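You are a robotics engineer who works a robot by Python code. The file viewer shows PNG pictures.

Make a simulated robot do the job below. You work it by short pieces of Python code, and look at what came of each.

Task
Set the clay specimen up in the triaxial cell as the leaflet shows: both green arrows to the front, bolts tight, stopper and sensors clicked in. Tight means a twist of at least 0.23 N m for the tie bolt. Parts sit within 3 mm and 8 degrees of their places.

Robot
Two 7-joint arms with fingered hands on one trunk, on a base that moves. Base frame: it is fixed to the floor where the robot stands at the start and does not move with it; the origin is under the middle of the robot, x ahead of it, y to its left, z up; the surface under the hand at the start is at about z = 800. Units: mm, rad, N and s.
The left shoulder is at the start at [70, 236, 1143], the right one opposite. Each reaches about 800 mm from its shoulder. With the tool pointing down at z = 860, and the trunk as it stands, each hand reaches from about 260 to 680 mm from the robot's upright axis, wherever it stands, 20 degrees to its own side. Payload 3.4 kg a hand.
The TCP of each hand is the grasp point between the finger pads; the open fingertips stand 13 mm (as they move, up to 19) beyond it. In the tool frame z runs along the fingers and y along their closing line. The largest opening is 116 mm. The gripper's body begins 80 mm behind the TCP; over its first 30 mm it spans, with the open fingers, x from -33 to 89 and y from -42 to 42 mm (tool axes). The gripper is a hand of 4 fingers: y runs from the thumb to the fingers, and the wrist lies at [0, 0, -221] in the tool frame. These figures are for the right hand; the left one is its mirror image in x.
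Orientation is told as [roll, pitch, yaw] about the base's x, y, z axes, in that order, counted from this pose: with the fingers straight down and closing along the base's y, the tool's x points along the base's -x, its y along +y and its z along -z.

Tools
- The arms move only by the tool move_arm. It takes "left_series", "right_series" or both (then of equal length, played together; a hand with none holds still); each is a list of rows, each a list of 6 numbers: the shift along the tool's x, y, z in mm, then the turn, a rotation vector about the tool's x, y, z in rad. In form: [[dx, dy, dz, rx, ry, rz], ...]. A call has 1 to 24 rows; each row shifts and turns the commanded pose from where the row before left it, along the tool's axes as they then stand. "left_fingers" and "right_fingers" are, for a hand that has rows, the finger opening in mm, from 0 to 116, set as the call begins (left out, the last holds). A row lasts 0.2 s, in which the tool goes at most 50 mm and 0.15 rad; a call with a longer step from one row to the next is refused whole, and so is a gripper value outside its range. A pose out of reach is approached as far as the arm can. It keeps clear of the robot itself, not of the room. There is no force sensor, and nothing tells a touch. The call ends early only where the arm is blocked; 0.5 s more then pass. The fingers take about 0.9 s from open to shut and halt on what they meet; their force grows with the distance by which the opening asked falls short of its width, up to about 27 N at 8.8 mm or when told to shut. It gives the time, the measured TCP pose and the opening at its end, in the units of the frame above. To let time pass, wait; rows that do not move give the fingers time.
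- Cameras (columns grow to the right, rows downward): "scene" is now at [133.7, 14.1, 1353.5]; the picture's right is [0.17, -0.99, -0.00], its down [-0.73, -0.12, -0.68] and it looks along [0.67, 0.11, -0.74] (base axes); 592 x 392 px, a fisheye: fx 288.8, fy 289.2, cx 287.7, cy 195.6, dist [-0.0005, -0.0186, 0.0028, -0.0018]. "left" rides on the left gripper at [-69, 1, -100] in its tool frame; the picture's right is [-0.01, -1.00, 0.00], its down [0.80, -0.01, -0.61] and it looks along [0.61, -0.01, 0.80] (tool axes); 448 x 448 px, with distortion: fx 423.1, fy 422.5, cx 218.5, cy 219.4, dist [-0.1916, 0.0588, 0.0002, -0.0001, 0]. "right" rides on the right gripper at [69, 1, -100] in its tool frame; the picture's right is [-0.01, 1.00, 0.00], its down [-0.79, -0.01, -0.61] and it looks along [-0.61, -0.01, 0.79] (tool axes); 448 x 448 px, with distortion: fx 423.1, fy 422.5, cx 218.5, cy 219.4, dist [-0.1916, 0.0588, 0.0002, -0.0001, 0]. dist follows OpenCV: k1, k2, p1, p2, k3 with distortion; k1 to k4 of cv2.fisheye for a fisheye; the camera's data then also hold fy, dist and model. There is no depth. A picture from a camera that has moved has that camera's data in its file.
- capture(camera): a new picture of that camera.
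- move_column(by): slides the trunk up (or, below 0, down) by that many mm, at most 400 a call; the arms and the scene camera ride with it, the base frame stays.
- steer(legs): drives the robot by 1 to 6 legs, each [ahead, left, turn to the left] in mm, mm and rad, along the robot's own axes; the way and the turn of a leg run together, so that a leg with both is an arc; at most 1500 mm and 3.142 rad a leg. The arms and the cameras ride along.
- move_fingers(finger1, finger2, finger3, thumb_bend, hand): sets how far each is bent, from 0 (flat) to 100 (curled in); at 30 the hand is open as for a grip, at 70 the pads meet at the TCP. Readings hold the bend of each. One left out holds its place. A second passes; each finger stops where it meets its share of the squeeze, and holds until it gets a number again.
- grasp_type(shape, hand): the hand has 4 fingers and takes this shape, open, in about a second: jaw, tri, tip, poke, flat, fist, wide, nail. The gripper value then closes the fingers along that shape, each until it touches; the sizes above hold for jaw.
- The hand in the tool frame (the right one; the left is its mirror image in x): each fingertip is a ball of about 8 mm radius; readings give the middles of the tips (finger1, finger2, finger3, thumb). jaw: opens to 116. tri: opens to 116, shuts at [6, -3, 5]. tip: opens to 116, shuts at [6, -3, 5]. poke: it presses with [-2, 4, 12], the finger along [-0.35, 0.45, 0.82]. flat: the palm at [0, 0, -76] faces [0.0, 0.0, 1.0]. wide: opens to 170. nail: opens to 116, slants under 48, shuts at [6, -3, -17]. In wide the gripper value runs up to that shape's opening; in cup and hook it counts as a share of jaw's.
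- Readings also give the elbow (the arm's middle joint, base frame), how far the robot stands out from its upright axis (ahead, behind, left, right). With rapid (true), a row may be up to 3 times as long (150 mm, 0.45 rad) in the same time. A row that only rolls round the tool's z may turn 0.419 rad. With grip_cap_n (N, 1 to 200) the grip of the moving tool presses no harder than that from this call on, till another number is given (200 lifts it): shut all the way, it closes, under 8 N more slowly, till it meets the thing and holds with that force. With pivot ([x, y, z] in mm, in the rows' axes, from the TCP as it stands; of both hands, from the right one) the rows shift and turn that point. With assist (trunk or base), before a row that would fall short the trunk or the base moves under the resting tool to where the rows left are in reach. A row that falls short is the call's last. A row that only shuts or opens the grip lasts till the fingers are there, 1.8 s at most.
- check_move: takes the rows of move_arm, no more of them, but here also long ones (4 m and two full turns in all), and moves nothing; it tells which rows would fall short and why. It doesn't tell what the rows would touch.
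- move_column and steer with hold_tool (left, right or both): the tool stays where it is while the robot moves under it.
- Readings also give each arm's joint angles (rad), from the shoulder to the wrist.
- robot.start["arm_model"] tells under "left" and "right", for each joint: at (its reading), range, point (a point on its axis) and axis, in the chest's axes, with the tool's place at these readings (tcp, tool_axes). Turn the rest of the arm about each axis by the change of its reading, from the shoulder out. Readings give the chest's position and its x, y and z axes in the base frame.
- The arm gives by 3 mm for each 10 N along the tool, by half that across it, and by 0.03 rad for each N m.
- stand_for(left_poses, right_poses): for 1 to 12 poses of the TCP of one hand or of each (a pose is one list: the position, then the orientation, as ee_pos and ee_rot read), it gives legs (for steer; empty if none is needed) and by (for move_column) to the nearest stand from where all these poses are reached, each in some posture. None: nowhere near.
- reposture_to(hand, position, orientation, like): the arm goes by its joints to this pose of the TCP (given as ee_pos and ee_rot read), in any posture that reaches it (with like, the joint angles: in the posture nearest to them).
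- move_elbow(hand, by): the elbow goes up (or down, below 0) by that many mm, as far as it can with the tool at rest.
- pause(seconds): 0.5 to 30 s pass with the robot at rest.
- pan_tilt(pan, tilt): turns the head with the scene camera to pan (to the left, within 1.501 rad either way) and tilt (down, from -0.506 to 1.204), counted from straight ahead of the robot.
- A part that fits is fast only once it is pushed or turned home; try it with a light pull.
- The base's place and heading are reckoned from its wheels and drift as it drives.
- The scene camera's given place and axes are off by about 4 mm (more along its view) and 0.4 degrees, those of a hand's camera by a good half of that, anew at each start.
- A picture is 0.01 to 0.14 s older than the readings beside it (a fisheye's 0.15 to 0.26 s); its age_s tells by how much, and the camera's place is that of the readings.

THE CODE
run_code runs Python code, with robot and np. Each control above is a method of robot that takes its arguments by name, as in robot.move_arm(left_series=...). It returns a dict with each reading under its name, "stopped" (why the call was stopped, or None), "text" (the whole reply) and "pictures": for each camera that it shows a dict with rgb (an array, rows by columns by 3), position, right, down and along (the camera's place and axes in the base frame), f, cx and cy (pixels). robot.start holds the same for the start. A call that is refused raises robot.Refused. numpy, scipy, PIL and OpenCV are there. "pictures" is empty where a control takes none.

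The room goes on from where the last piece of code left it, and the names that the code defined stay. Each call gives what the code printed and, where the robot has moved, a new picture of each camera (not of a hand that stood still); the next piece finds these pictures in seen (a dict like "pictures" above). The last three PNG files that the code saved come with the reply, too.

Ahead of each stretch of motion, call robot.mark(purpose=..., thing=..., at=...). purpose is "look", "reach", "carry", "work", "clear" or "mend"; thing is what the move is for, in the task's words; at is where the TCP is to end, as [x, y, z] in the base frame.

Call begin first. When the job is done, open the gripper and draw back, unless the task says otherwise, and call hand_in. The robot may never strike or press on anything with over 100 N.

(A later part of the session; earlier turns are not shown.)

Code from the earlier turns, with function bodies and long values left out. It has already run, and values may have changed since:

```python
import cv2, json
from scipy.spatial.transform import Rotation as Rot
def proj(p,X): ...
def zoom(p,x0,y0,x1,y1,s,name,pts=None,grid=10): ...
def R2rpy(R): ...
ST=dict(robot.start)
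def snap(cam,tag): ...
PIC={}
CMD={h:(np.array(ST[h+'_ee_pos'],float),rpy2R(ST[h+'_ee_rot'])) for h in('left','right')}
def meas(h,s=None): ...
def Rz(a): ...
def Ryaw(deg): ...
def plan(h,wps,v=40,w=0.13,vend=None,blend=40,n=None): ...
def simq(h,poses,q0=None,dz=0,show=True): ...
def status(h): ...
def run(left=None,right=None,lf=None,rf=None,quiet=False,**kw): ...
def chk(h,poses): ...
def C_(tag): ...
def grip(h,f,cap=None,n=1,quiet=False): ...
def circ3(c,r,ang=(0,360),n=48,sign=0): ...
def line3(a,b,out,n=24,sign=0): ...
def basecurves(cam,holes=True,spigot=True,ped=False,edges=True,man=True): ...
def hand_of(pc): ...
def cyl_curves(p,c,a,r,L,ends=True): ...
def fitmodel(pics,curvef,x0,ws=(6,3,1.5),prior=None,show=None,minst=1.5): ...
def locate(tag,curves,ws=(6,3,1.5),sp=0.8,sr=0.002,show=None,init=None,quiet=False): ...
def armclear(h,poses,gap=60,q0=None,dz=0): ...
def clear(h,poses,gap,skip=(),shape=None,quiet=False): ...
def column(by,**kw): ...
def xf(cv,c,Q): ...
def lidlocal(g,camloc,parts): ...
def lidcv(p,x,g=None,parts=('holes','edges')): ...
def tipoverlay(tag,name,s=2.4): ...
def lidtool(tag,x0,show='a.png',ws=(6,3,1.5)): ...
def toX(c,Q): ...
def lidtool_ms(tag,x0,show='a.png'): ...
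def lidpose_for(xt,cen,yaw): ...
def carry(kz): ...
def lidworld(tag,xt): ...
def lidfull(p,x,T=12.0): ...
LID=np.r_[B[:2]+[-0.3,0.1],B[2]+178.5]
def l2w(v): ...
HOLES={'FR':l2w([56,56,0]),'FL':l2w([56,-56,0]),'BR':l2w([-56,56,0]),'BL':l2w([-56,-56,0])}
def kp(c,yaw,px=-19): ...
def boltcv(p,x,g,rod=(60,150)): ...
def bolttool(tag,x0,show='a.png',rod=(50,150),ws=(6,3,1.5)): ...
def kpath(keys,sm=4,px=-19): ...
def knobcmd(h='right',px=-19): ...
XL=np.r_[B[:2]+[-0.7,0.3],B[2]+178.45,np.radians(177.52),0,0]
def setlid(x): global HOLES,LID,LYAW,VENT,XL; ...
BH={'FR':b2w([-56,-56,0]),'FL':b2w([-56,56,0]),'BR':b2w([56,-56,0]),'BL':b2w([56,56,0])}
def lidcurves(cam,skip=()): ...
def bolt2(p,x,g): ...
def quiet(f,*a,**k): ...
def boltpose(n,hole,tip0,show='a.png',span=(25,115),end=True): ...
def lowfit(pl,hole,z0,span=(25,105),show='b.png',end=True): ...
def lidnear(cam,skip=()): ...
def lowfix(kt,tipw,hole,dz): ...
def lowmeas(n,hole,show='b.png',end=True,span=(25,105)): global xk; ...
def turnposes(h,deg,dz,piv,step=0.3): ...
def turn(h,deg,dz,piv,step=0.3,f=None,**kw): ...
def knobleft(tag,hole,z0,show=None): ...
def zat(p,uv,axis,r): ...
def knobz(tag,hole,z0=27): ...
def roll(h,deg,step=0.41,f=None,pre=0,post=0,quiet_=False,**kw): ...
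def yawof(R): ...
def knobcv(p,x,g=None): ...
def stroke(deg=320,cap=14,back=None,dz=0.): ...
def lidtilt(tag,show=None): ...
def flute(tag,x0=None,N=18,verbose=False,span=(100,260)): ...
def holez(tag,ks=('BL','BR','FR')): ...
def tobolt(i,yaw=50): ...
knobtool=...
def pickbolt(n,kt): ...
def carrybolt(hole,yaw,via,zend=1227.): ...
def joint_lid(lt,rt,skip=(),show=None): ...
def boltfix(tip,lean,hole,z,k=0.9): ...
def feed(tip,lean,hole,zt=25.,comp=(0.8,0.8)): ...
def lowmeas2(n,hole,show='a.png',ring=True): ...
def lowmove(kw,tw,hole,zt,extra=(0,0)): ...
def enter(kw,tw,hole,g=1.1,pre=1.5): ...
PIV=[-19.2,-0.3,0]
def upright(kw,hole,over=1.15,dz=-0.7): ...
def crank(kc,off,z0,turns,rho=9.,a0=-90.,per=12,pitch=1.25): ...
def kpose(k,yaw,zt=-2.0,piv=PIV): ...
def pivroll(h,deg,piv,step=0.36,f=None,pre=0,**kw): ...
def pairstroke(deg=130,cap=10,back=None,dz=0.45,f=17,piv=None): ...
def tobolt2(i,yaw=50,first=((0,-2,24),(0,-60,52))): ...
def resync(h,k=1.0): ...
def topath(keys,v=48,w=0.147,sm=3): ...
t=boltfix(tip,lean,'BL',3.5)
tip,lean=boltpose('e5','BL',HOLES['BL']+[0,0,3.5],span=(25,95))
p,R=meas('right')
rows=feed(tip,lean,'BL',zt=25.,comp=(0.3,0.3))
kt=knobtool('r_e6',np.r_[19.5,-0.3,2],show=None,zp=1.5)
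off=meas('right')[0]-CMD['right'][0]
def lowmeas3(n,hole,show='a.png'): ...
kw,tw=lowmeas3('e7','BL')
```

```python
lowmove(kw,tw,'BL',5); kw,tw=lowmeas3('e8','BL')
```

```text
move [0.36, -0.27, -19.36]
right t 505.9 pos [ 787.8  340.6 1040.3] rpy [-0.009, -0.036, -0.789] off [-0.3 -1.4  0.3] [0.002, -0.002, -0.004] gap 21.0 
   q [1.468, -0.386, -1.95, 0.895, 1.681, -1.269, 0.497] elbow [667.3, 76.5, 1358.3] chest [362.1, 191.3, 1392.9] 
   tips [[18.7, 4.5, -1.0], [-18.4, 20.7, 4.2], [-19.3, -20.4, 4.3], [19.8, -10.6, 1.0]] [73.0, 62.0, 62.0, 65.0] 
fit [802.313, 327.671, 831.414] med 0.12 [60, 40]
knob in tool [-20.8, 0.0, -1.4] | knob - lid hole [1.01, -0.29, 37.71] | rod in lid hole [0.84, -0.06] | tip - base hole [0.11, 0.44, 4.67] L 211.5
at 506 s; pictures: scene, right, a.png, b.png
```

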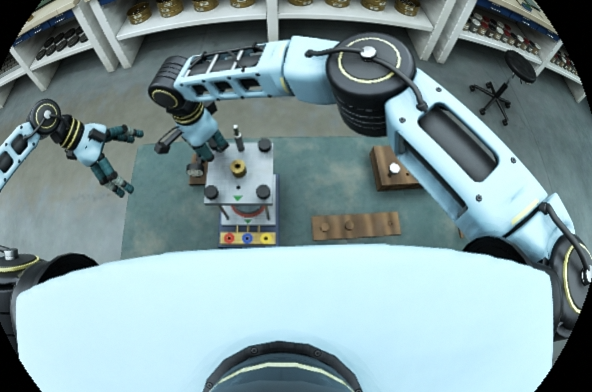

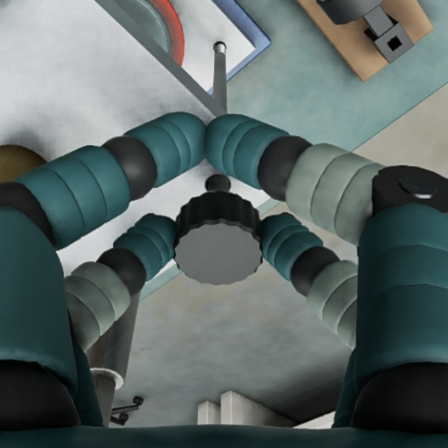

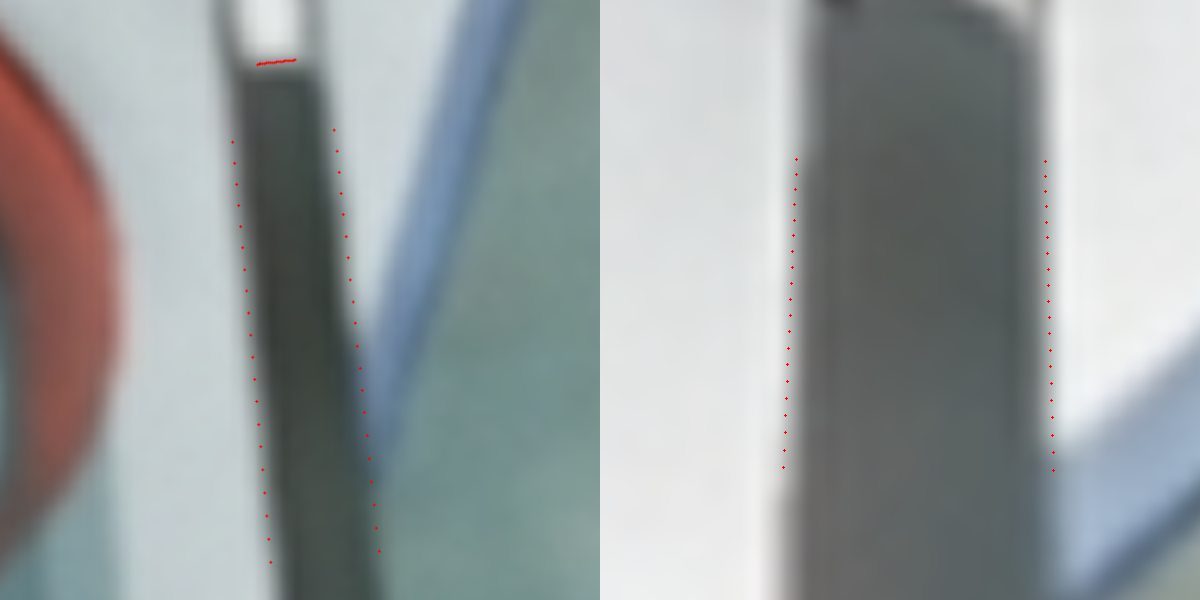

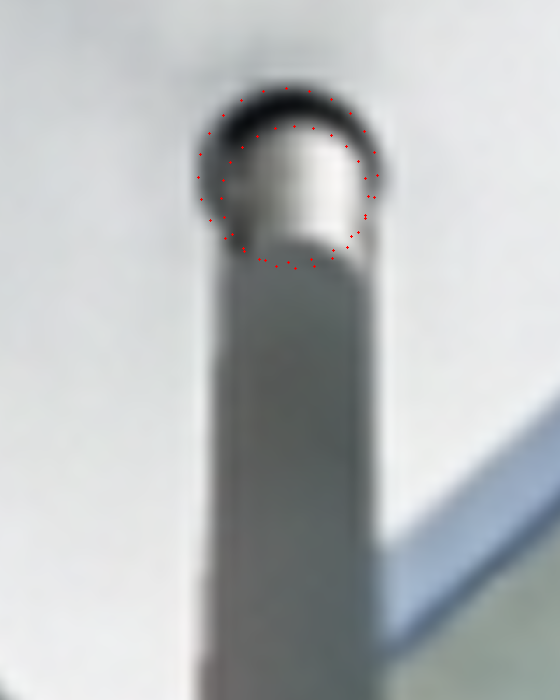

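```python
enter(kw,tw,'BL',g=0.8); kw,tw=lowmeas3('e9','BL')
ps=upright(kw,'BL'); keep=CMD['right']; CMD['right']=ps[-1]
for d in (100,105,110,115):
    p2,_=turnposes('right',d,0.5,PIV,0.147); print(d,round(yawof(p2[-1][1])),clear('right',p2[-1:],22,quiet=True)['post'],clear('right',p2[-1:],36,quiet=True)['post'])
for d in (15,20,25):
    p2,_=turnposes('right',-d,0.5,PIV,0.147); print(-d,round(yawof(p2[-1][1])),clear('right',p2[-1:],22,quiet=True)['post'],clear('right',p2[-1:],36,quiet=True)['post'])
p2,_=turnposes('right',108,0.5,PIV,0.147); CMD['right']=keep
clear('right',ps+p2,22); S=simq('right',ps+p2); chk('right',ps+p2)
```

```text
right t 507.8 pos [ 787.9  342.5 1031.5] rpy [-0.008, -0.037, -0.79] off [-0.2  0.5  2. ] [0.004, -0.004, -0.005] gap 21.0 
   q [1.442, -0.4, -1.958, 0.867, 1.67, -1.258, 0.49] elbow [666.5, 82.0, 1350.3] chest [361.2, 191.4, 1392.4] 
   tips [[18.7, 4.5, -1.0], [-18.4, 20.7, 4.2], [-19.3, -20.4, 4.3], [19.8, -10.6, 1.0]] [73.0, 62.0, 62.0, 65.0] 
fit [802.584, 327.239, 822.749] med 0.12 [60, 40]
knob in tool [-20.5, -0.1, -1.9] | knob - lid hole [-0.08, 0.41, 28.37] | rod in lid hole [0.01, 0.4] | tip - base hole [0.38, 0.01, -3.99] L 210.8
shift [0.19, -0.06]
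100 -145 (15, 0) (15, 0)
105 -150 (11, 0) (11, 0)
110 -155 (7, 0) (7, 0)
115 -160 (3, 0) (2, 0)
-15 -30 (12, 0) (11, 0)
-20 -25 (7, 0) (7, 0)
-25 -20 (4, 0) (2, 0)
clearance {'post': (9, 16), 'bush': (23, 3), 'tube': (24, 3), 'kFL': (40, 0), 'lid': (10, 16)}
   0 [ 788.1  342.  1029.6] [1.33, -0.38, -1.81, 0.83, 1.49, -1.33, 0.45] err 0.0 elbow [ 662.   80. 1330.]
   4 [ 791.5  344.5 1029.5] [1.33, -0.38, -1.79, 0.8, 1.5, -1.32, 0.64] err 0.0 elbow [ 662.   80. 1328.]
   8 [ 802.1  347.4 1029.3] [1.24, -0.38, -1.65, 0.71, 1.33, -1.39, 1.18] err 0.093 elbow [ 656.   81. 1313.]
   12 [ 812.6  344.  1029.2] [1.25, -0.38, -1.63, 0.66, 1.33, -1.39, 1.73] err 0.109 elbow [ 657.   81. 1314.]
   16 [ 818.9  336.6 1029.1] [1.27, -0.38, -1.67, 0.65, 1.38, -1.37, 2.21] err 0.079 elbow [ 658.   81. 1317.]
check: right hand would fall short: row 9, 10, 11, 12, 13, 14, 15, 16, 17 (row 9: the arm would meet the robot's body; short by 3.0 mm and 0.14 rad; the last pose is in reach with the trunk moved by -50.0 mm; with assist the robot looks for a place from which the rows are in reach)
right fingertips at the last pose, as now bent (base frame): [[838.0, 341.0, 1032.0], [812.0, 310.0, 1026.0], [794.0, 345.0, 1027.0], [832.0, 354.0, 1030.0]]
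at 508 s; pictures: scene, right, a.png, b.png
```

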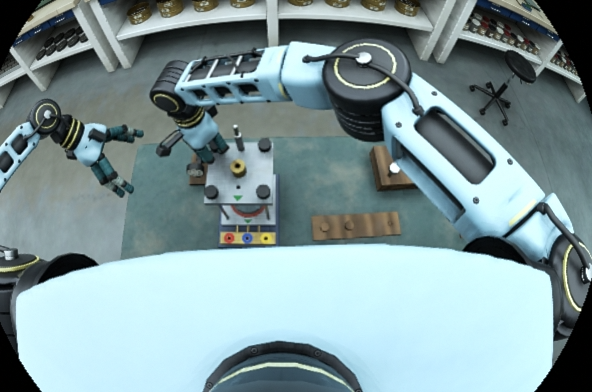

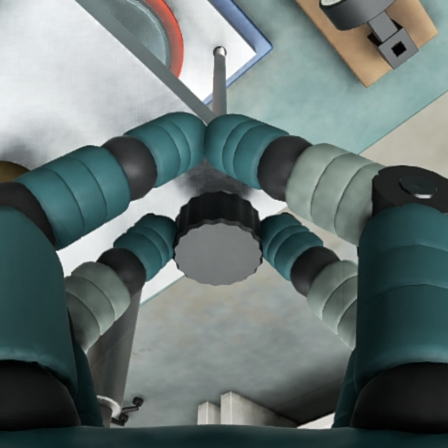

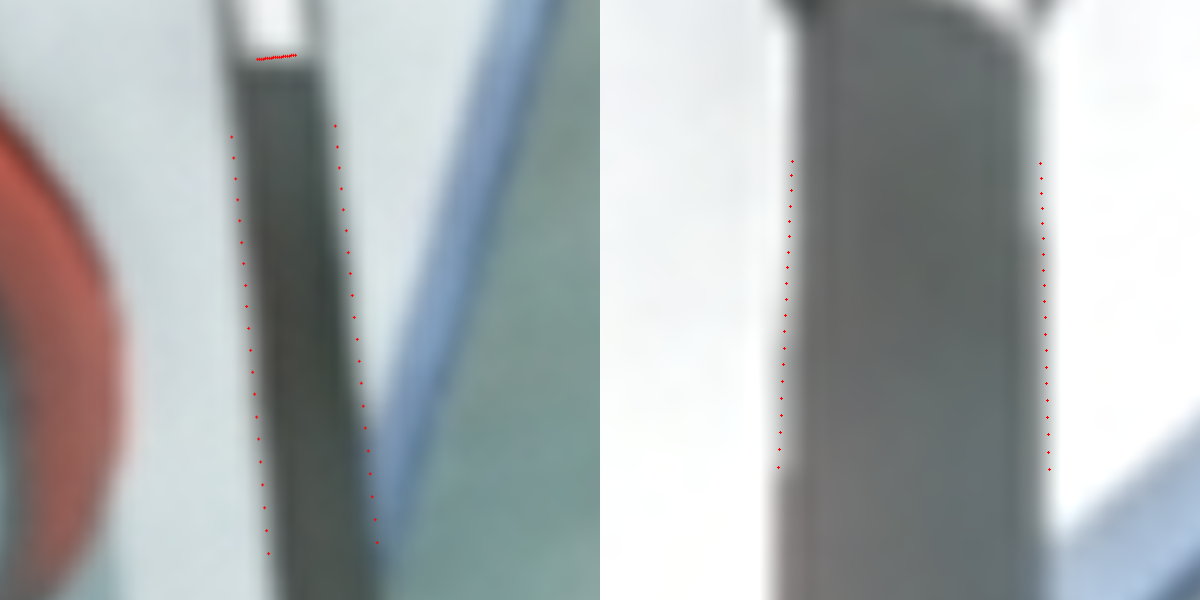

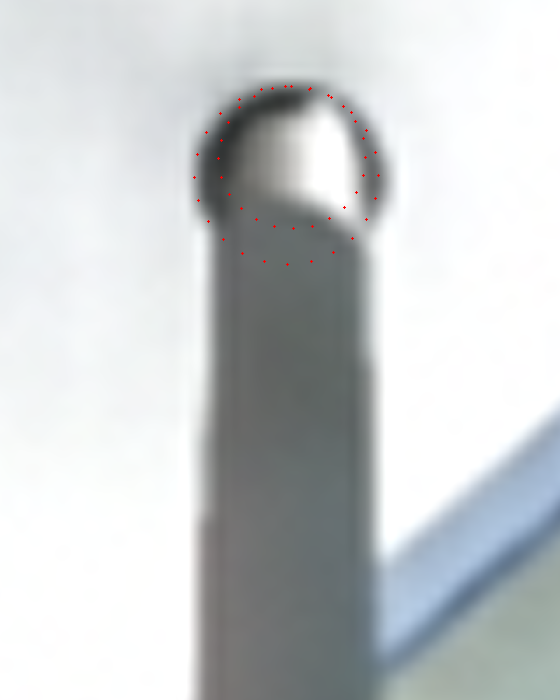

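```python
print([ (j['range']) for j in robot.start['arm_model']['right']['joints']] if 'joints' in robot.start['arm_model']['right'] else robot.start['arm_model']['right'].keys())
KBL=HOLES['BL']+[0,0,26]
for dz in (0,-50,-90):
    print('dz',dz)
    _=simq('right',[kpose(KBL,y) for y in (-45,-25,-60,-90,-120,-155)],dz=dz)
    _=simq('left',[CMD['left']],dz=dz); armclear('left',[CMD['left']],dz=dz)
r=robot.stand_for(right_poses=[[float(v) for v in np.r_[a[0],R2rpy(a[1])]] for a in [kpose(KBL,y) for y in (-25,-60,-90,-120,-155)]]); print(r['text'] if isinstance(r,dict) else r)
```

```text
dict_keys(['at', 'range', 'point', 'axis', 'slides', 'tcp', 'tool_axes'])
dz 0
   0 [ 788.8  340.7 1029.2] [1.42, -0.38, -1.95, 0.85, 1.68, -1.24, 0.45] err 0.0 elbow [ 667.   79. 1347.]
   1 [ 784.8  335.3 1029.2] [1.43, -0.34, -1.94, 0.92, 1.67, -1.23, 0.13] err 0.0 elbow [ 671.   70. 1349.]
   2 [ 792.8  343.6 1029.2] [1.34, -0.38, -1.81, 0.8, 1.52, -1.31, 0.68] err 0.0 elbow [ 662.   80. 1330.]
   3 [ 802.4  346.1 1029.2] [1.09, -0.38, -1.33, 0.74, 0.95, -1.51, 1.12] err 0.074 elbow [ 646.   80. 1286.]
   4 [ 812.   343.3 1029.2] [1.1, -0.38, -1.31, 0.69, 0.95, -1.5, 1.62] err 0.106 elbow [ 647.   80. 1289.]
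   5 [ 819.6  334.7 1029.2] [1.29, -0.38, -1.72, 0.66, 1.44, -1.35, 2.24] err 0.058 elbow [ 659.   81. 1321.]
   0 [ 748.  510. 1085.] [0.41, 1.49, -0.71, 1.89, -1.25, 1.16, 0.23] err 0.0 elbow [ 467.  697. 1364.]
left leaflet clearance (400, 'upper arm', 0) max ik err 0.0 end q [0.41, 1.49, -0.71, 1.89, -1.25, 1.16, 0.23] elbow [ 467.  697. 1364.]
dz -50
   0 [ 788.8  340.7 1029.2] [1.54, -0.33, -1.88, 0.96, 1.72, -1.31, 0.49] err 0.0 elbow [ 676.   68. 1326.]
   1 [ 784.8  335.3 1029.2] [1.54, -0.3, -1.87, 1.02, 1.7, -1.31, 0.17] err 0.0 elbow [ 679.   60. 1327.]
   2 [ 792.8  343.6 1029.2] [1.53, -0.36, -1.88, 0.92, 1.73, -1.31, 0.73] err 0.0 elbow [ 673.   73. 1325.]
   3 [ 802.4  346.1 1029.2] [1.49, -0.38, -1.84, 0.83, 1.68, -1.35, 1.2] err 0.0 elbow [ 669.   80. 1316.]
   4 [ 812.   343.3 1029.2] [1.42, -0.38, -1.73, 0.78, 1.55, -1.4, 1.69] err 0.0 elbow [ 667.   81. 1303.]
   5 [ 819.6  334.7 1029.2] [1.43, -0.36, -1.73, 0.78, 1.55, -1.4, 2.28] err 0.0 elbow [ 670.   75. 1303.]
   0 [ 748.  510. 1085.] [0.47, 1.56, -0.65, 1.94, -1.18, 1.24, 0.27] err 0.0 elbow [ 461.  700. 1334.]
left leaflet clearance (367, 'upper arm', 0) max ik err 0.0 end q [0.47, 1.56, -0.65, 1.94, -1.18, 1.24, 0.27] elbow [ 461.  700. 1334.]
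dz -90
   0 [ 788.8  340.7 1029.2] [1.62, -0.31, -1.83, 1.01, 1.75, -1.37, 0.5] err 0.0 elbow [ 679.   62. 1307.]
   1 [ 784.8  335.3 1029.2] [1.62, -0.28, -1.82, 1.07, 1.74, -1.37, 0.18] err 0.0 elbow [ 682.   54. 1308.]
   2 [ 792.8  343.6 1029.2] [1.62, -0.33, -1.83, 0.97, 1.77, -1.37, 0.74] err 0.0 elbow [ 676.   68. 1307.]
   3 [ 802.4  346.1 1029.2] [1.61, -0.37, -1.85, 0.89, 1.8, -1.37, 1.22] err 0.0 elbow [ 672.   76. 1306.]
   4 [ 812.   343.3 1029.2] [1.62, -0.38, -1.87, 0.84, 1.82, -1.36, 1.7] err 0.0 elbow [ 671.   79. 1306.]
   5 [ 819.6  334.7 1029.2] [1.63, -0.36, -1.9, 0.84, 1.86, -1.35, 2.29] err 0.0 elbow [ 673.   74. 1309.]
   0 [ 748.  510. 1085.] [0.52, 1.59, -0.59, 1.96, -1.13, 1.33, 0.31] err 0.0 elbow [ 457.  700. 1304.]
left leaflet clearance (344, 'upper arm', 0) max ik err 0.0 end q [0.52, 1.59, -0.59, 1.96, -1.13, 1.33, 0.31] elbow [ 457.  700. 1304.]
legs: [[0.0, 150.0, 0.0]]
by: -100.0
at 508 s; pictures: scene
```

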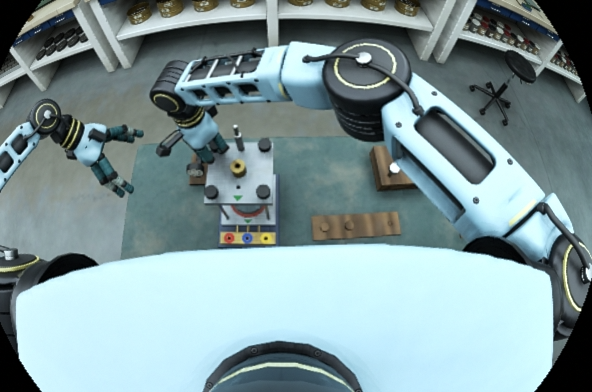

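```python
robot.mark(purpose='work',thing='tie bolt',at=[float(v) for v in kpose(KBL,-155)[0]])
grip('right',38,quiet=True)
column(-90,hold_tool='both'); status('right'); status('left')
snap('right','r_e10'); snap('left','l_e10'); kt=knobtool('r_e10',np.r_[19.5,-0.3,2],zp=1.5); knobz('l_e10','BL',28.4)
```

```text
chest [361.1, 191.1, 1304.2] [-809.0, 131.0] None
right t 510.6 pos [ 788.5  340.8 1031.9] rpy [-0.008, -0.037, -0.79] off [ 0.4 -1.2  2.4] [0.004, -0.004, -0.005] gap 38.8 
   q [1.621, -0.328, -1.824, 1.014, 1.726, -1.391, 0.536] elbow [674.8, 62.7, 1311.1] chest [361.1, 191.1, 1304.2] 
   tips [[18.8, 27.4, 4.9], [-19.0, 26.3, 3.8], [-18.7, -27.3, 4.4], [19.0, -27.7, 4.4]] [57.0, 57.0, 57.0, 57.0] 
left t 510.6 pos [ 746.2  511.5 1086.4] rpy [0.001, 0.482, 1.572] off [-1.8  1.5  1.4] [-0.0, 0.001, 0.001] gap 115.1 
   q [0.466, 1.635, -0.56, 1.977, -1.096, 1.299, 0.293] elbow [453.0, 699.8, 1319.7] chest [361.1, 191.1, 1304.2] 
   tips [[-19.6, 66.3, 5.1], [18.9, 65.7, 4.9], [19.7, -66.2, 3.5], [-18.4, -66.3, 4.9]] [30.0, 30.0, 30.0, 30.0] 
fit [19.139, -0.235, 2.487] med 0.44 [96]
knob top in tool [-19.14, -0.23, -2.49]
l_e10 knob top 28.12
at 511 s; pictures: scene, right, a.png
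```

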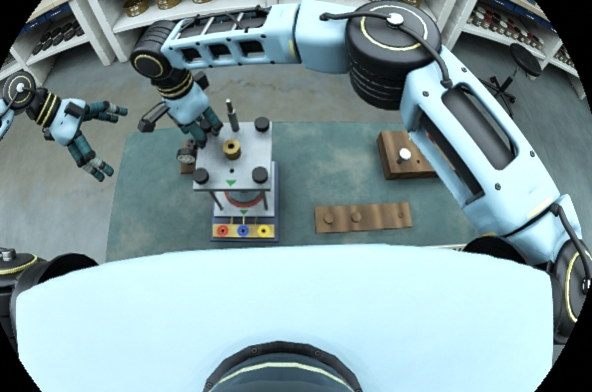

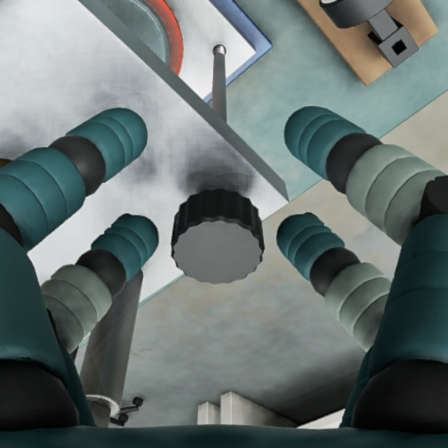

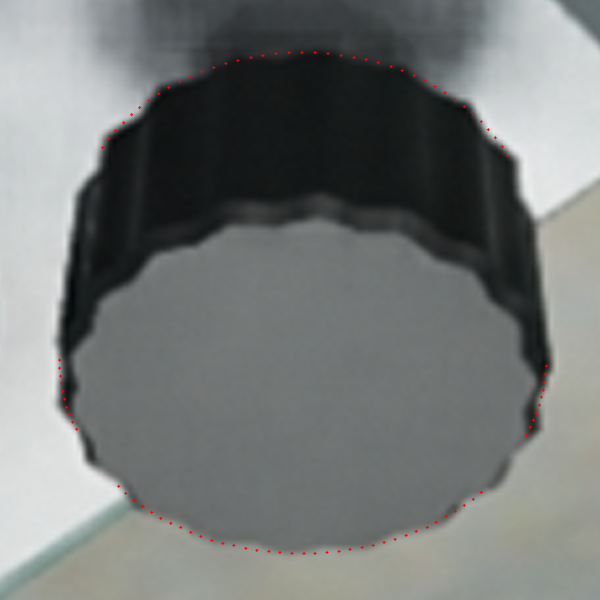

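```python
resync('right',0.6); p,R=meas('right'); KBL=p+R@kt+(CMD['right'][0]-p); print(KBL)
KBL[2]-=0.8
def arc(K,y0,y1,step=8.4,zt=-2.0):
    n=int(np.ceil(abs(y1-y0)/step)); wt=np.ones(n+(1 if n>3 else 0))
    if n>3: wt[0]=wt[-1]=0.5
    return [kpose(K,y0+(y1-y0)*t,zt) for t in np.cumsum(wt)/wt.sum()]
back=plan('right',[kpose(KBL,-25)],n=4); fw=arc(KBL,-25,-155)
clear('right',back+fw,36); chk('right',back+fw)
```

```text
[ 801.6  327.6 1034.2]
clearance {'post': (6, 20), 'bush': (14, 3), 'tube': (25, 1), 'kFL': (37, 6), 'lid': (12, 0)}
check: every row is in reach
right fingertips at the last pose, as now bent (base frame): [[848.0, 320.0, 1026.0], [813.0, 304.0, 1027.0], [790.0, 353.0, 1027.0], [825.0, 369.0, 1027.0]]
at 511 s; pictures: scene
```

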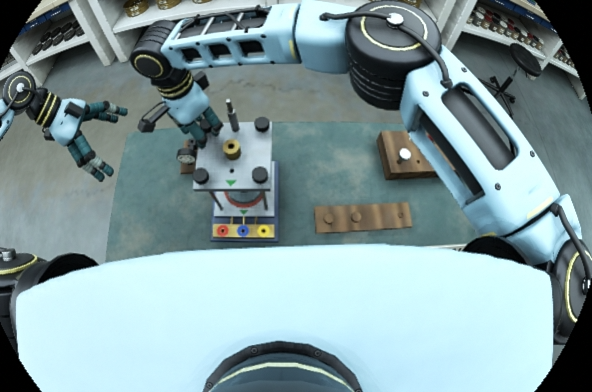

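```python
run(right=back,quiet=True); snap('right','r_e11'); kt=knobtool('r_e11',np.r_[19.5,-0.3,2],zp=1.5,show=None)
p,R=CMD['right']; e=R@(kt-[-19.2,-0.3,0]); KBL[:2]+=0.8*e[:2]; print(KBL)
r=run(right=[kpose(KBL,-25)]*2+arc(KBL-[0,0,1.0],-25,-155),rf=17,grip_cap_n=10); KBL[2]-=1.0
snap('right','r_e12'); snap('left','l_e12'); kt=knobtool('r_e12',np.r_[19.5,-0.3,2],zp=1.5,show=None); knobz('l_e12','BL',28); knobleft('l_e12','BL',-4.5,show='a.png');  knobleft('l_e10','BL',-4.5)
```

```text
fit [19.479, -0.029, 4.0] med 0.44 [96]
knob top in tool [-19.48, -0.03, -4.0]
[ 801.9  327.7 1033.4]
right t 517.4 pos [ 820.1  337.5 1030.1] rpy [0.0, -0.002, -2.71] off [ 0.7  1.9 -0.3] [-0.001, 0.002, -0.005] gap 17.9 
   q [1.604, -0.347, -1.843, 0.855, 1.784, -1.377, 2.311] elbow [676.0, 71.2, 1303.2] chest [362.0, 191.4, 1304.3] 
   tips [[19.1, 16.5, 5.8], [-19.2, 20.2, 5.1], [-19.6, -19.8, 5.3], [19.5, -17.2, 4.3]] [64.0, 62.0, 62.0, 64.0] 
fit [20.529, -0.259, 4.36] med 0.51 [95]
knob top in tool [-20.53, -0.26, -4.36]
l_e12 knob top 27.95
l_e12 tip depth 4.46 dx 0.46 | lid [-0.3, 0.23] [176.81, 0.0, -0.25]
l_e10 tip depth 4.21 dx 0.18 | lid [-0.87, 1.0] [177.13, -0.0, -0.54]
at 517 s; pictures: scene, right, a.png
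```

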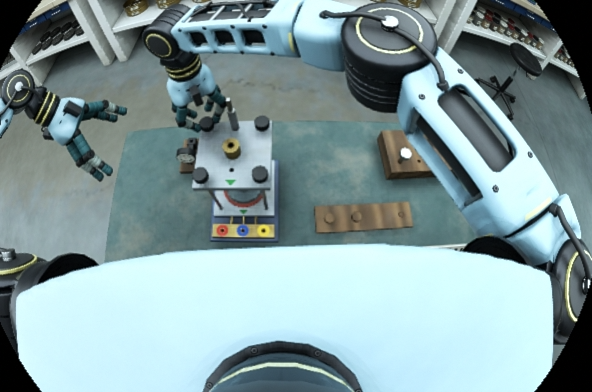

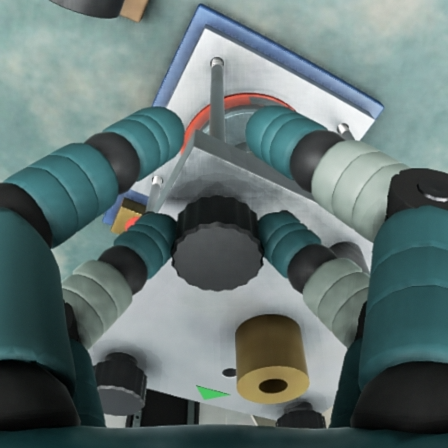

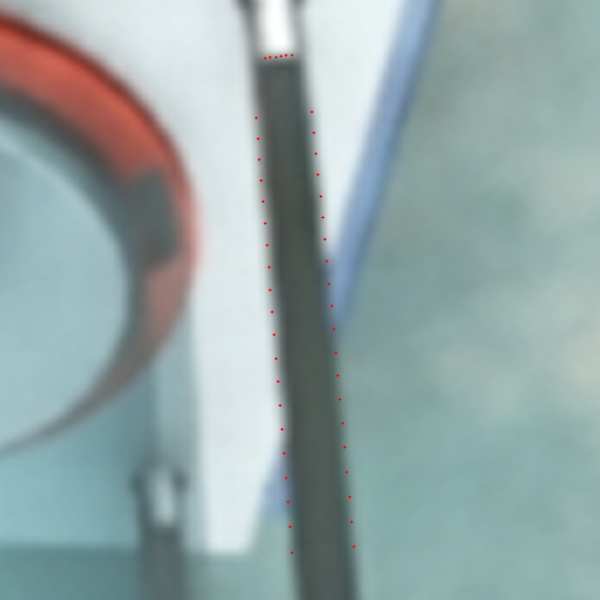

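```python
KBL[:2]-=[0.3,0.8]
def astroke(K,y0,y1,cap=10,f=17,K0=None):
    cur=yawof(CMD['right'][1]); cur+=360*round((y1-cur)/360)
    r=run(right=[CMD['right']]+arc(K if K0 is None else K0,cur,y0),rf=36,quiet=True)
    if r['stopped']: return r
    return run(right=[kpose(K,y0)]+arc(K,y0,y1),rf=f,grip_cap_n=cap,quiet=True)
z=27.9; dep=4.6
for i in range(4):
    r=astroke(KBL,-25,-155); t='e13%d'%i; snap('right','r_'+t); snap('left','l_'+t)
    kt=quiet(knobtool,'r_'+t,np.r_[19.5,-0.3,4.-.45*i],zp=1.0,show=None); z=knobz('l_'+t,'BL',z-0.45); dep=knobleft('l_'+t,'BL',-dep-0.45); print('   ',kt.round(1),ST['right_finger_gap'],meas('right')[0]-CMD['right'][0])
    if r['stopped'] or np.hypot(kt[0]+19.2,kt[1]+.3)>2.5: break
```

```text
l_e130 knob top 27.50
l_e130 tip depth 4.73 dx 0.38 | lid [-0.15, 0.26] [176.67, 0.0, -0.14]
    [-19.2  -0.5  -4.5] 21.7 [ 0.9  0.3 -1.1]
l_e131 knob top 27.00
l_e131 tip depth 5.17 dx 0.36 | lid [-0.13, 0.27] [176.62, 0.0, -0.12]
    [-18.8  -0.9  -4.1] 18.3 [ 0.5  0.8 -1.7]
l_e132 knob top 26.58
l_e132 tip depth 5.68 dx 0.28 | lid [0.0, 0.31] [176.53, 0.0, -0.03]
    [-18.7  -0.   -3.4] 20.8 [ 0.8 -0.3 -1.3]
l_e133 knob top 26.34
l_e133 tip depth 5.88 dx 0.22 | lid [-0.38, 0.09] [176.79, 0.0, -0.18]
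    [-18.9  -0.1  -3.3] 20.9 [ 1.1  1.4 -0.5]
at 565 s; pictures: scene, right
```

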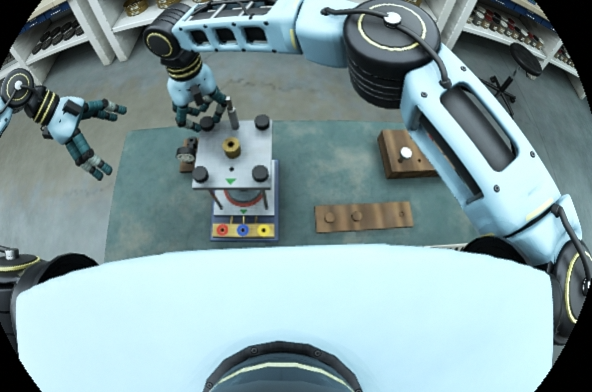

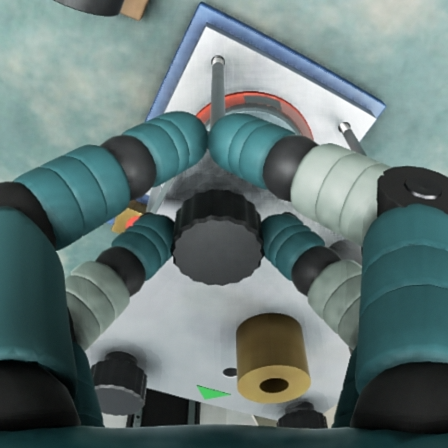

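```python
for i in range(7):
    K0=KBL.copy()
    if i in (2,4,6): KBL[2]-=0.8
    r=astroke(KBL,-25,-155); t='e14%d'%i; snap('right','r_'+t); snap('left','l_'+t)
    kt=quiet(knobtool,'r_'+t,np.r_[19.5,-0.3,2.5],zp=1.0,show=None); z=knobz('l_'+t,'BL',z-0.45); dep=knobleft('l_'+t,'BL',-dep-0.45); print('   ',kt.round(1),ST['right_finger_gap'],meas('right')[0]-CMD['right'][0])
    if r['stopped'] or np.hypot(kt[0]+19.2,kt[1]+.3)>2.5 or z<23.45: break
for k in ('FL','FR','BR'): knobz('l_'+t,k,23.5)
```

```text
l_e140 knob top 25.97
l_e140 tip depth 6.49 dx 0.18 | lid [-0.78, 0.17] [177.11, 0.0, -0.36]
    [-18.5  -0.8  -3.2] 20.3 [ 0.6  0.8 -1.2]
l_e141 knob top 25.46
l_e141 tip depth 7.03 dx 0.28 | lid [-1.43, 0.29] [177.55, 0.0, -0.67]
    [-18.6  -0.9  -2.6] 20.8 [-0.3  0.  -0.7]
l_e142 knob top 25.01
l_e142 tip depth 7.09 dx 0.35 | lid [-1.44, 0.25] [177.61, -0.0, -0.52]
    [-18.1  -1.2  -3.1] 18.4 [-1.1 -0.9 -0.7]
l_e143 knob top 25.64
l_e143 tip depth 7.29 dx 0.32 | lid [-2.3, 0.22] [178.27, -0.0, -1.08]
    [-18.2  -1.2  -2.5] 20.7 [ 0.4 -0.2 -1.7]
l_e144 knob top 25.58
l_e144 tip depth 8.03 dx 0.23 | lid [-2.64, 0.41] [178.48, 0.0, -1.06]
    [-18.   -0.9  -3. ] 21.4 [-0.8  0.5 -1.9]
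l_e145 knob top 24.01
l_e145 tip depth 8.28 dx 0.27 | lid [-2.99, 0.39] [178.76, 0.0, -1.2]
    [-17.3  -0.8  -2.8] 20.9 [-1.4 -0.6 -0.5]
l_e146 knob top 23.77
l_e146 tip depth 9.13 dx 0.29 | lid [1.95, 0.04] [175.38, -0.0, 0.61]
    [-18.2  -1.3  -3. ] 19.5 [-0.8 -1.2 -0.5]
l_e146 knob top 23.58
l_e146 knob top 23.51
l_e146 knob top 23.29
at 641 s; pictures: scene
```

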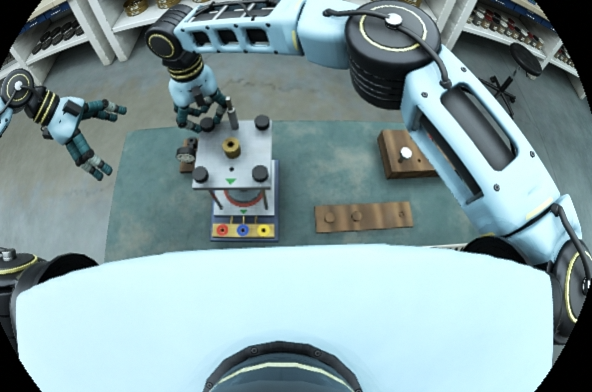

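```python
lidtilt('l_e146',show='a.png')
for t in ['e12','e130','e131','e132','e133']+['e14%d'%i for i in range(7)]:
    s=PIC['r_'+t]['st']; print(t,s['right_ee_rot'],s['right_joint angles'][-1],s['right_ee_pos'],end=' ')
    flute('r_'+t,x0=np.r_[18.7,-0.8,3.],span=(118,242))
zoom(PIC['r_e146'],120,150,320,320,5,'b.png',grid=0)
```

```text
l_e146 [-0.6, -4.58, 176.66] [176.92, -0.5, -0.09]
e12 [0.0, -0.002, -2.71] 2.311 [820.1, 337.5, 1030.1] r_e12 knob in tool [-21.75, -0.26, -3.27] amp 0.28 phase in hand 19.6, hand yaw -155.3, phase in world 4.3
e130 [0.001, -0.002, -2.709] 2.314 [820.0, 335.1, 1029.3] r_e130 knob in tool [-17.87, -0.46, -5.75] amp 0.28 phase in hand 15.3, hand yaw -155.2, phase in world 0.1
e131 [0.0, -0.001, -2.703] 2.309 [819.6, 335.6, 1028.7] r_e131 knob in tool [-19.36, -0.92, -3.6] amp 0.28 phase in hand 14.1, hand yaw -154.9, phase in world 19.2
e132 [-0.002, -0.001, -2.708] 2.314 [819.9, 334.5, 1029.1] r_e132 knob in tool [-17.33, 0.03, -4.62] amp 0.28 phase in hand 17.7, hand yaw -155.2, phase in world 2.5
e133 [-0.003, 0.0, -2.712] 2.316 [820.2, 336.2, 1029.9] r_e133 knob in tool [-18.69, -0.14, -3.49] amp 0.26 phase in hand 6.6, hand yaw -155.4, phase in world 11.2
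e140 [-0.001, -0.001, -2.714] 2.316 [819.7, 335.6, 1029.2] r_e140 knob in tool [-17.99, -0.77, -3.7] amp 0.28 phase in hand 17.2, hand yaw -155.5, phase in world 1.7
e141 [-0.001, -0.001, -2.711] 2.318 [818.8, 334.8, 1029.7] r_e141 knob in tool [-18.07, -0.88, -3.02] amp 0.27 phase in hand 10.4, hand yaw -155.3, phase in world 15.1
e142 [-0.001, 0.006, -2.704] 2.32 [818.0, 333.9, 1028.9] r_e142 knob in tool [-21.59, -1.21, 0.16] amp 0.23 phase in hand 10.0, hand yaw -154.9, phase in world 15.0
e143 [0.0, 0.004, -2.709] 2.323 [819.5, 334.6, 1027.9] r_e143 knob in tool [-18.21, -1.2, -2.48] amp 0.26 phase in hand 4.3, hand yaw -155.2, phase in world 9.1
e144 [-0.004, 0.0, -2.705] 2.316 [818.3, 335.3, 1026.9] r_e144 knob in tool [-17.73, -0.87, -3.21] amp 0.28 phase in hand 18.3, hand yaw -155.0, phase in world 3.3
e145 [-0.004, -0.003, -2.708] 2.314 [817.7, 334.2, 1028.3] r_e145 knob in tool [-16.18, -0.83, -3.8] amp 0.27 phase in hand 14.5, hand yaw -155.2, phase in world 19.4
e146 [-0.005, -0.001, -2.71] 2.314 [818.3, 333.6, 1027.5] r_e146 knob in tool [-20.65, -1.12, -0.71] amp 0.28 phase in hand 2.6, hand yaw -155.3, phase in world 7.3
at 641 s; pictures: a.png, b.png
```

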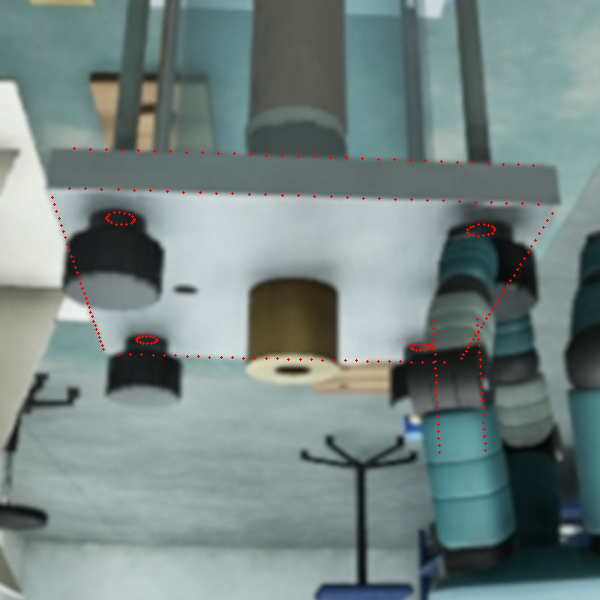

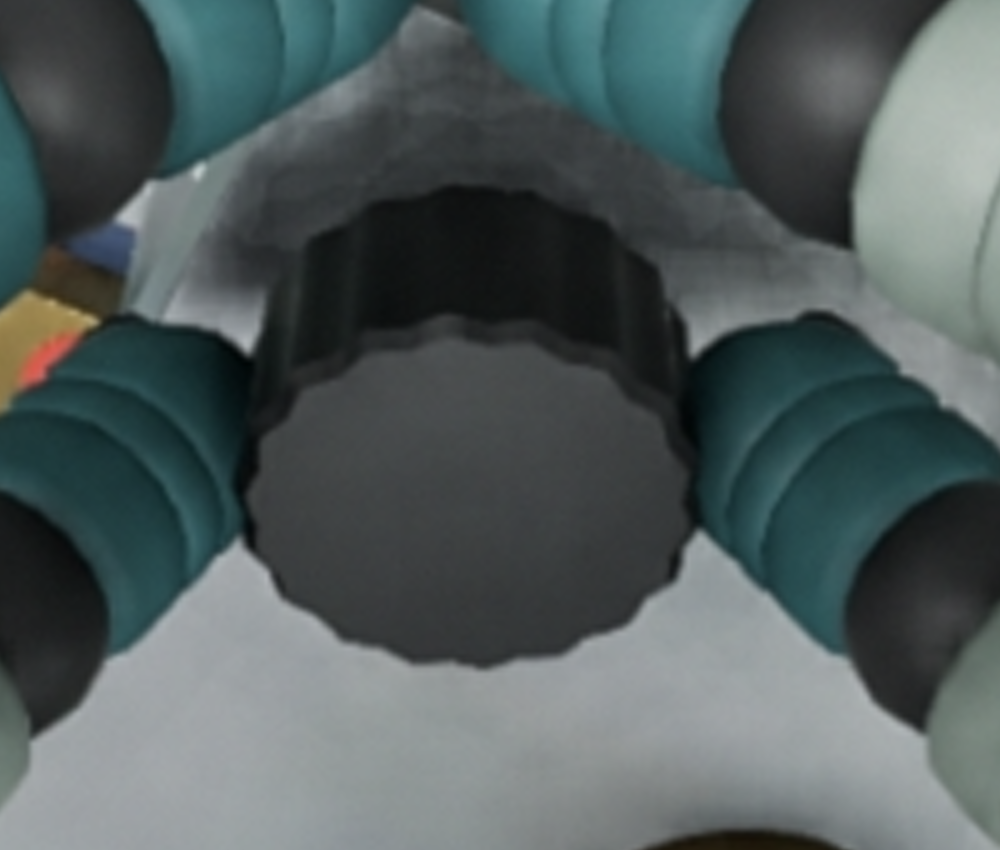

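```python
def kmeas(tag,x0=None):
    x0=np.r_[19.2,-0.3,2.5] if x0 is None else x0
    kt=quiet(knobtool,tag,x0,zp=1.0,show=None); ph,yaw=quiet(flute,tag,x0=Ryaw(0)@kt,span=(118,242)); s=PIC[tag]['st']
    print(tag,'knob in tool',kt.round(1).tolist(),'phase hand %.1f world %.1f'%(ph,(ph+yaw)%20),'yaw %.2f'%yaw,'gap',s['right_finger_gap'],'tips',s['right_fingertips'][1:3]); return kt
def recentre(K,kt,g=0.8):
    e=CMD['right'][1]@(kt-[-19.2,-0.3,kt[2]]); K[:2]+=g*e[:2]
def tstroke(K,y0,y1,tag,step=7.0,back=True):
    if back:
        cur=yawof(CMD['right'][1]); cur+=360*round((y1-cur)/360) if abs(cur-y1)>180 else 0
        r=run(right=[CMD['right']]+arc(K,cur,y0),rf=36,quiet=True)
    snap('right','r_'+tag+'o'); kt=kmeas('r_'+tag+'o')
    r=run(right=[CMD['right']],rf=0,grip_cap_n=200,quiet=True); snap('right','r_'+tag+'a'); kmeas('r_'+tag+'a')
    r=run(right=arc(K,y0,y1,step),quiet=True); snap('right','r_'+tag+'b'); snap('left','l_'+tag+'b'); kmeas('r_'+tag+'b')
    p,R=meas('right'); print('   off',(p-CMD['right'][0]).round(1),'lag',np.round(Rot.from_matrix(R@CMD['right'][1].T).as_rotvec(),4).tolist(),'q7',ST['right_joint angles'][-1],r['stopped']); return r
KBL[:2]+=[0.5,0.8]
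tstroke(KBL,-25,-155,'f0'); knobz('l_f0b','BL',23.4); knobleft('l_f0b','BL',-9.4)
```

```text
r_f0o knob in tool [-17.8, 1.2, -2.1] phase hand 13.3 world 8.2 yaw -25.04 gap 36.0 tips [[-18.3, 25.5, 5.0], [-19.6, -26.8, 4.9]]
r_f0a knob in tool [-17.9, 1.1, -2.3] phase hand 11.9 world 6.8 yaw -25.04 gap 8.3 tips [[-18.8, 20.4, 4.7], [-19.2, -17.7, 3.8]]
r_f0b knob in tool [-18.1, 0.0, -1.8] phase hand 16.4 world 1.5 yaw -154.93 gap 7.8 tips [[-18.8, 20.4, 4.7], [-19.7, -18.9, 4.9]]
   off [-1.1 -0.3  0. ] lag [0.0027, 0.0013, 0.0013] q7 2.314 None
l_f0b knob top 23.60
l_f0b tip depth 9.38 dx 0.21 | lid [-2.15, 1.28] [179.32, -0.0, -1.01]
at 660 s; pictures: scene, right
```

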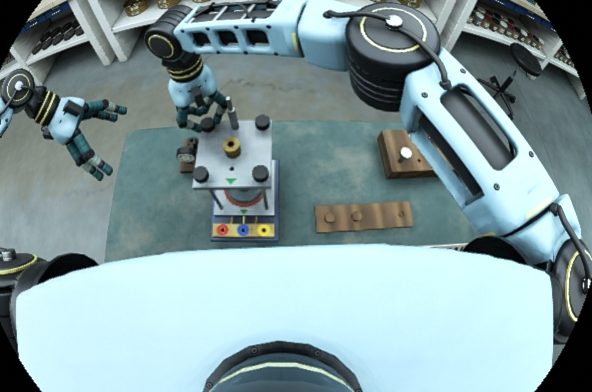

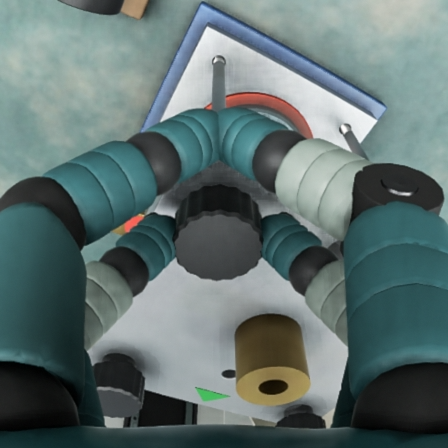

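```python
e=(Ryaw(-25)@[1.4,1.5,0]+Ryaw(-155)@[1.1,-0.2,0])/2; print(e); KBL[:2]+=e[:2]
tstroke(KBL,-25,-155,'f1'); knobz('l_f1b','BL',23.2); knobleft('l_f1b','BL',-9.6)
for k in ('FL','FR'): knobz('l_f1b',k,23.5)
```

```text
[0.1 1.3 0. ]
r_f1o knob in tool [-17.9, 0.3, -2.1] phase hand 8.0 world 2.7 yaw -25.32 gap 35.6 tips [[-19.0, 26.4, 5.2], [-18.9, -26.1, 5.1]]
r_f1a knob in tool [-18.0, 0.8, -2.2] phase hand 8.2 world 2.7 yaw -25.44 gap 6.1 tips [[-18.6, 19.9, 4.1], [-19.4, -19.0, 4.1]]
r_f1b knob in tool [-19.7, -0.9, -1.9] phase hand 15.7 world 1.5 yaw -154.24 gap 1.3 tips [[-18.7, -1.4, -5.0], [-18.0, -5.1, 0.5]]
   off [-11.1  -5.8   0.6] lag [-0.0074, 0.0109, 0.0133] q7 2.302 None
l_f1b knob top 24.10
l_f1b tip depth 9.61 dx -3.05 | lid [-0.83, 1.4] [176.13, -0.0, -0.95]
l_f1b knob top 21.38
l_f1b knob top 23.57
at 678 s; pictures: scene, right, left
```

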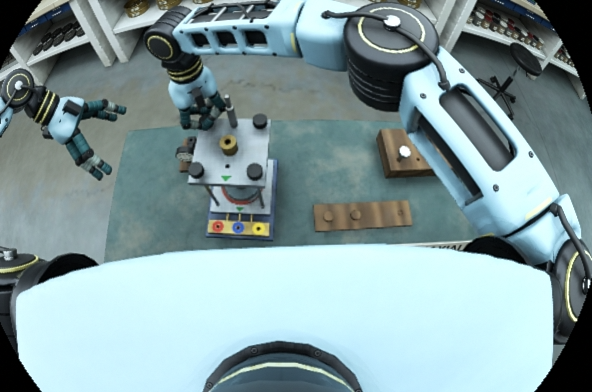

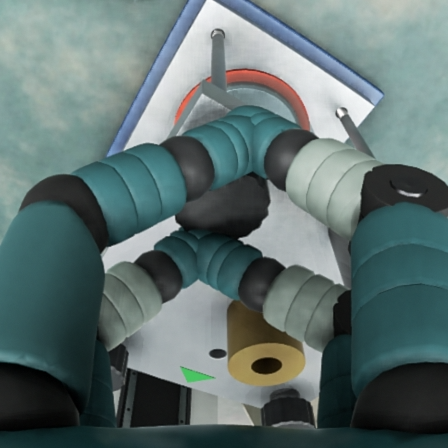

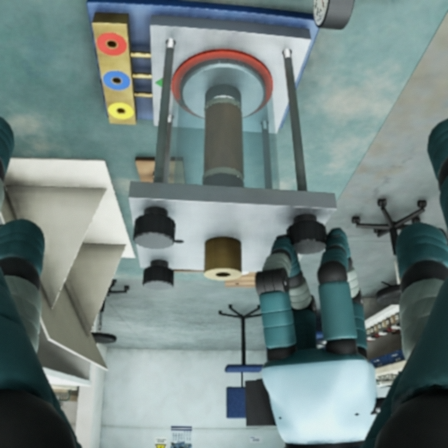

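```python
status('right'); status('left')
snap('scene','s_f1'); snap('left','l_f1c'); snap('right','r_f1c')
import PIL.Image as I
def side(tags,box,s,name):
    ims=[cv2.resize(PIC[t]['rgb'][box[1]:box[3],box[0]:box[2]],None,fx=s,fy=s,interpolation=cv2.INTER_CUBIC) for t in tags]; I.fromarray(np.hstack(ims)).save(name)
side(['l_f0b','l_f1c'],(70,0,370,320),2.6,'a.png'); side(['r_f0b','r_f1c'],(60,0,400,448),2,'b.png')
pl=locate('l_f1c',basecurves(C_('l_f1c')['position'],spigot=False),ws=(10,6,3,1.5),show='c.png')
print(PIC['l_f0b']['position'],PIC['l_f1c']['position'])
```

```text
right t 677.7 pos [ 808.6  331.1 1028.6] rpy [0.002, -0.013, -2.692] off [-11.1  -5.8   0.6] [-0.007, 0.011, 0.013] gap 1.3 
   q [1.607, -0.337, -1.852, 0.881, 1.798, -1.381, 2.302] elbow [678.8, 66.1, 1302.6] chest [354.4, 187.7, 1301.3] 
   tips [[18.7, 8.9, 4.9], [-18.7, -1.4, -5.0], [-18.0, -5.1, 0.5], [18.9, 5.6, -1.2]] [69.0, 77.0, 72.0, 76.0] 
left t 677.7 pos [ 742.1  510.8 1088.2] rpy [-0.005, 0.481, 1.569] off [-5.9  0.8  3.2] [0.001, -0.004, 0.001] gap 115.1 
   q [0.426, 1.634, -0.518, 1.969, -1.091, 1.304, 0.288] elbow [454.5, 697.0, 1315.0] chest [354.4, 187.7, 1301.3] 
   tips [[-19.6, 66.3, 5.1], [18.9, 65.7, 4.9], [19.7, -66.2, 3.5], [-18.4, -66.3, 4.9]] [30.0, 30.0, 30.0, 30.0] 
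l_f1c located: pn [-0.51, -1.0, 0.98] [-4.   1.6 -0.5] inliers 31 / 66 rms 0.31
[ 745.1  618.6 1142.5] [ 740.9  618.6 1144.4]
at 678 s; pictures: a.png, b.png, c.png
```

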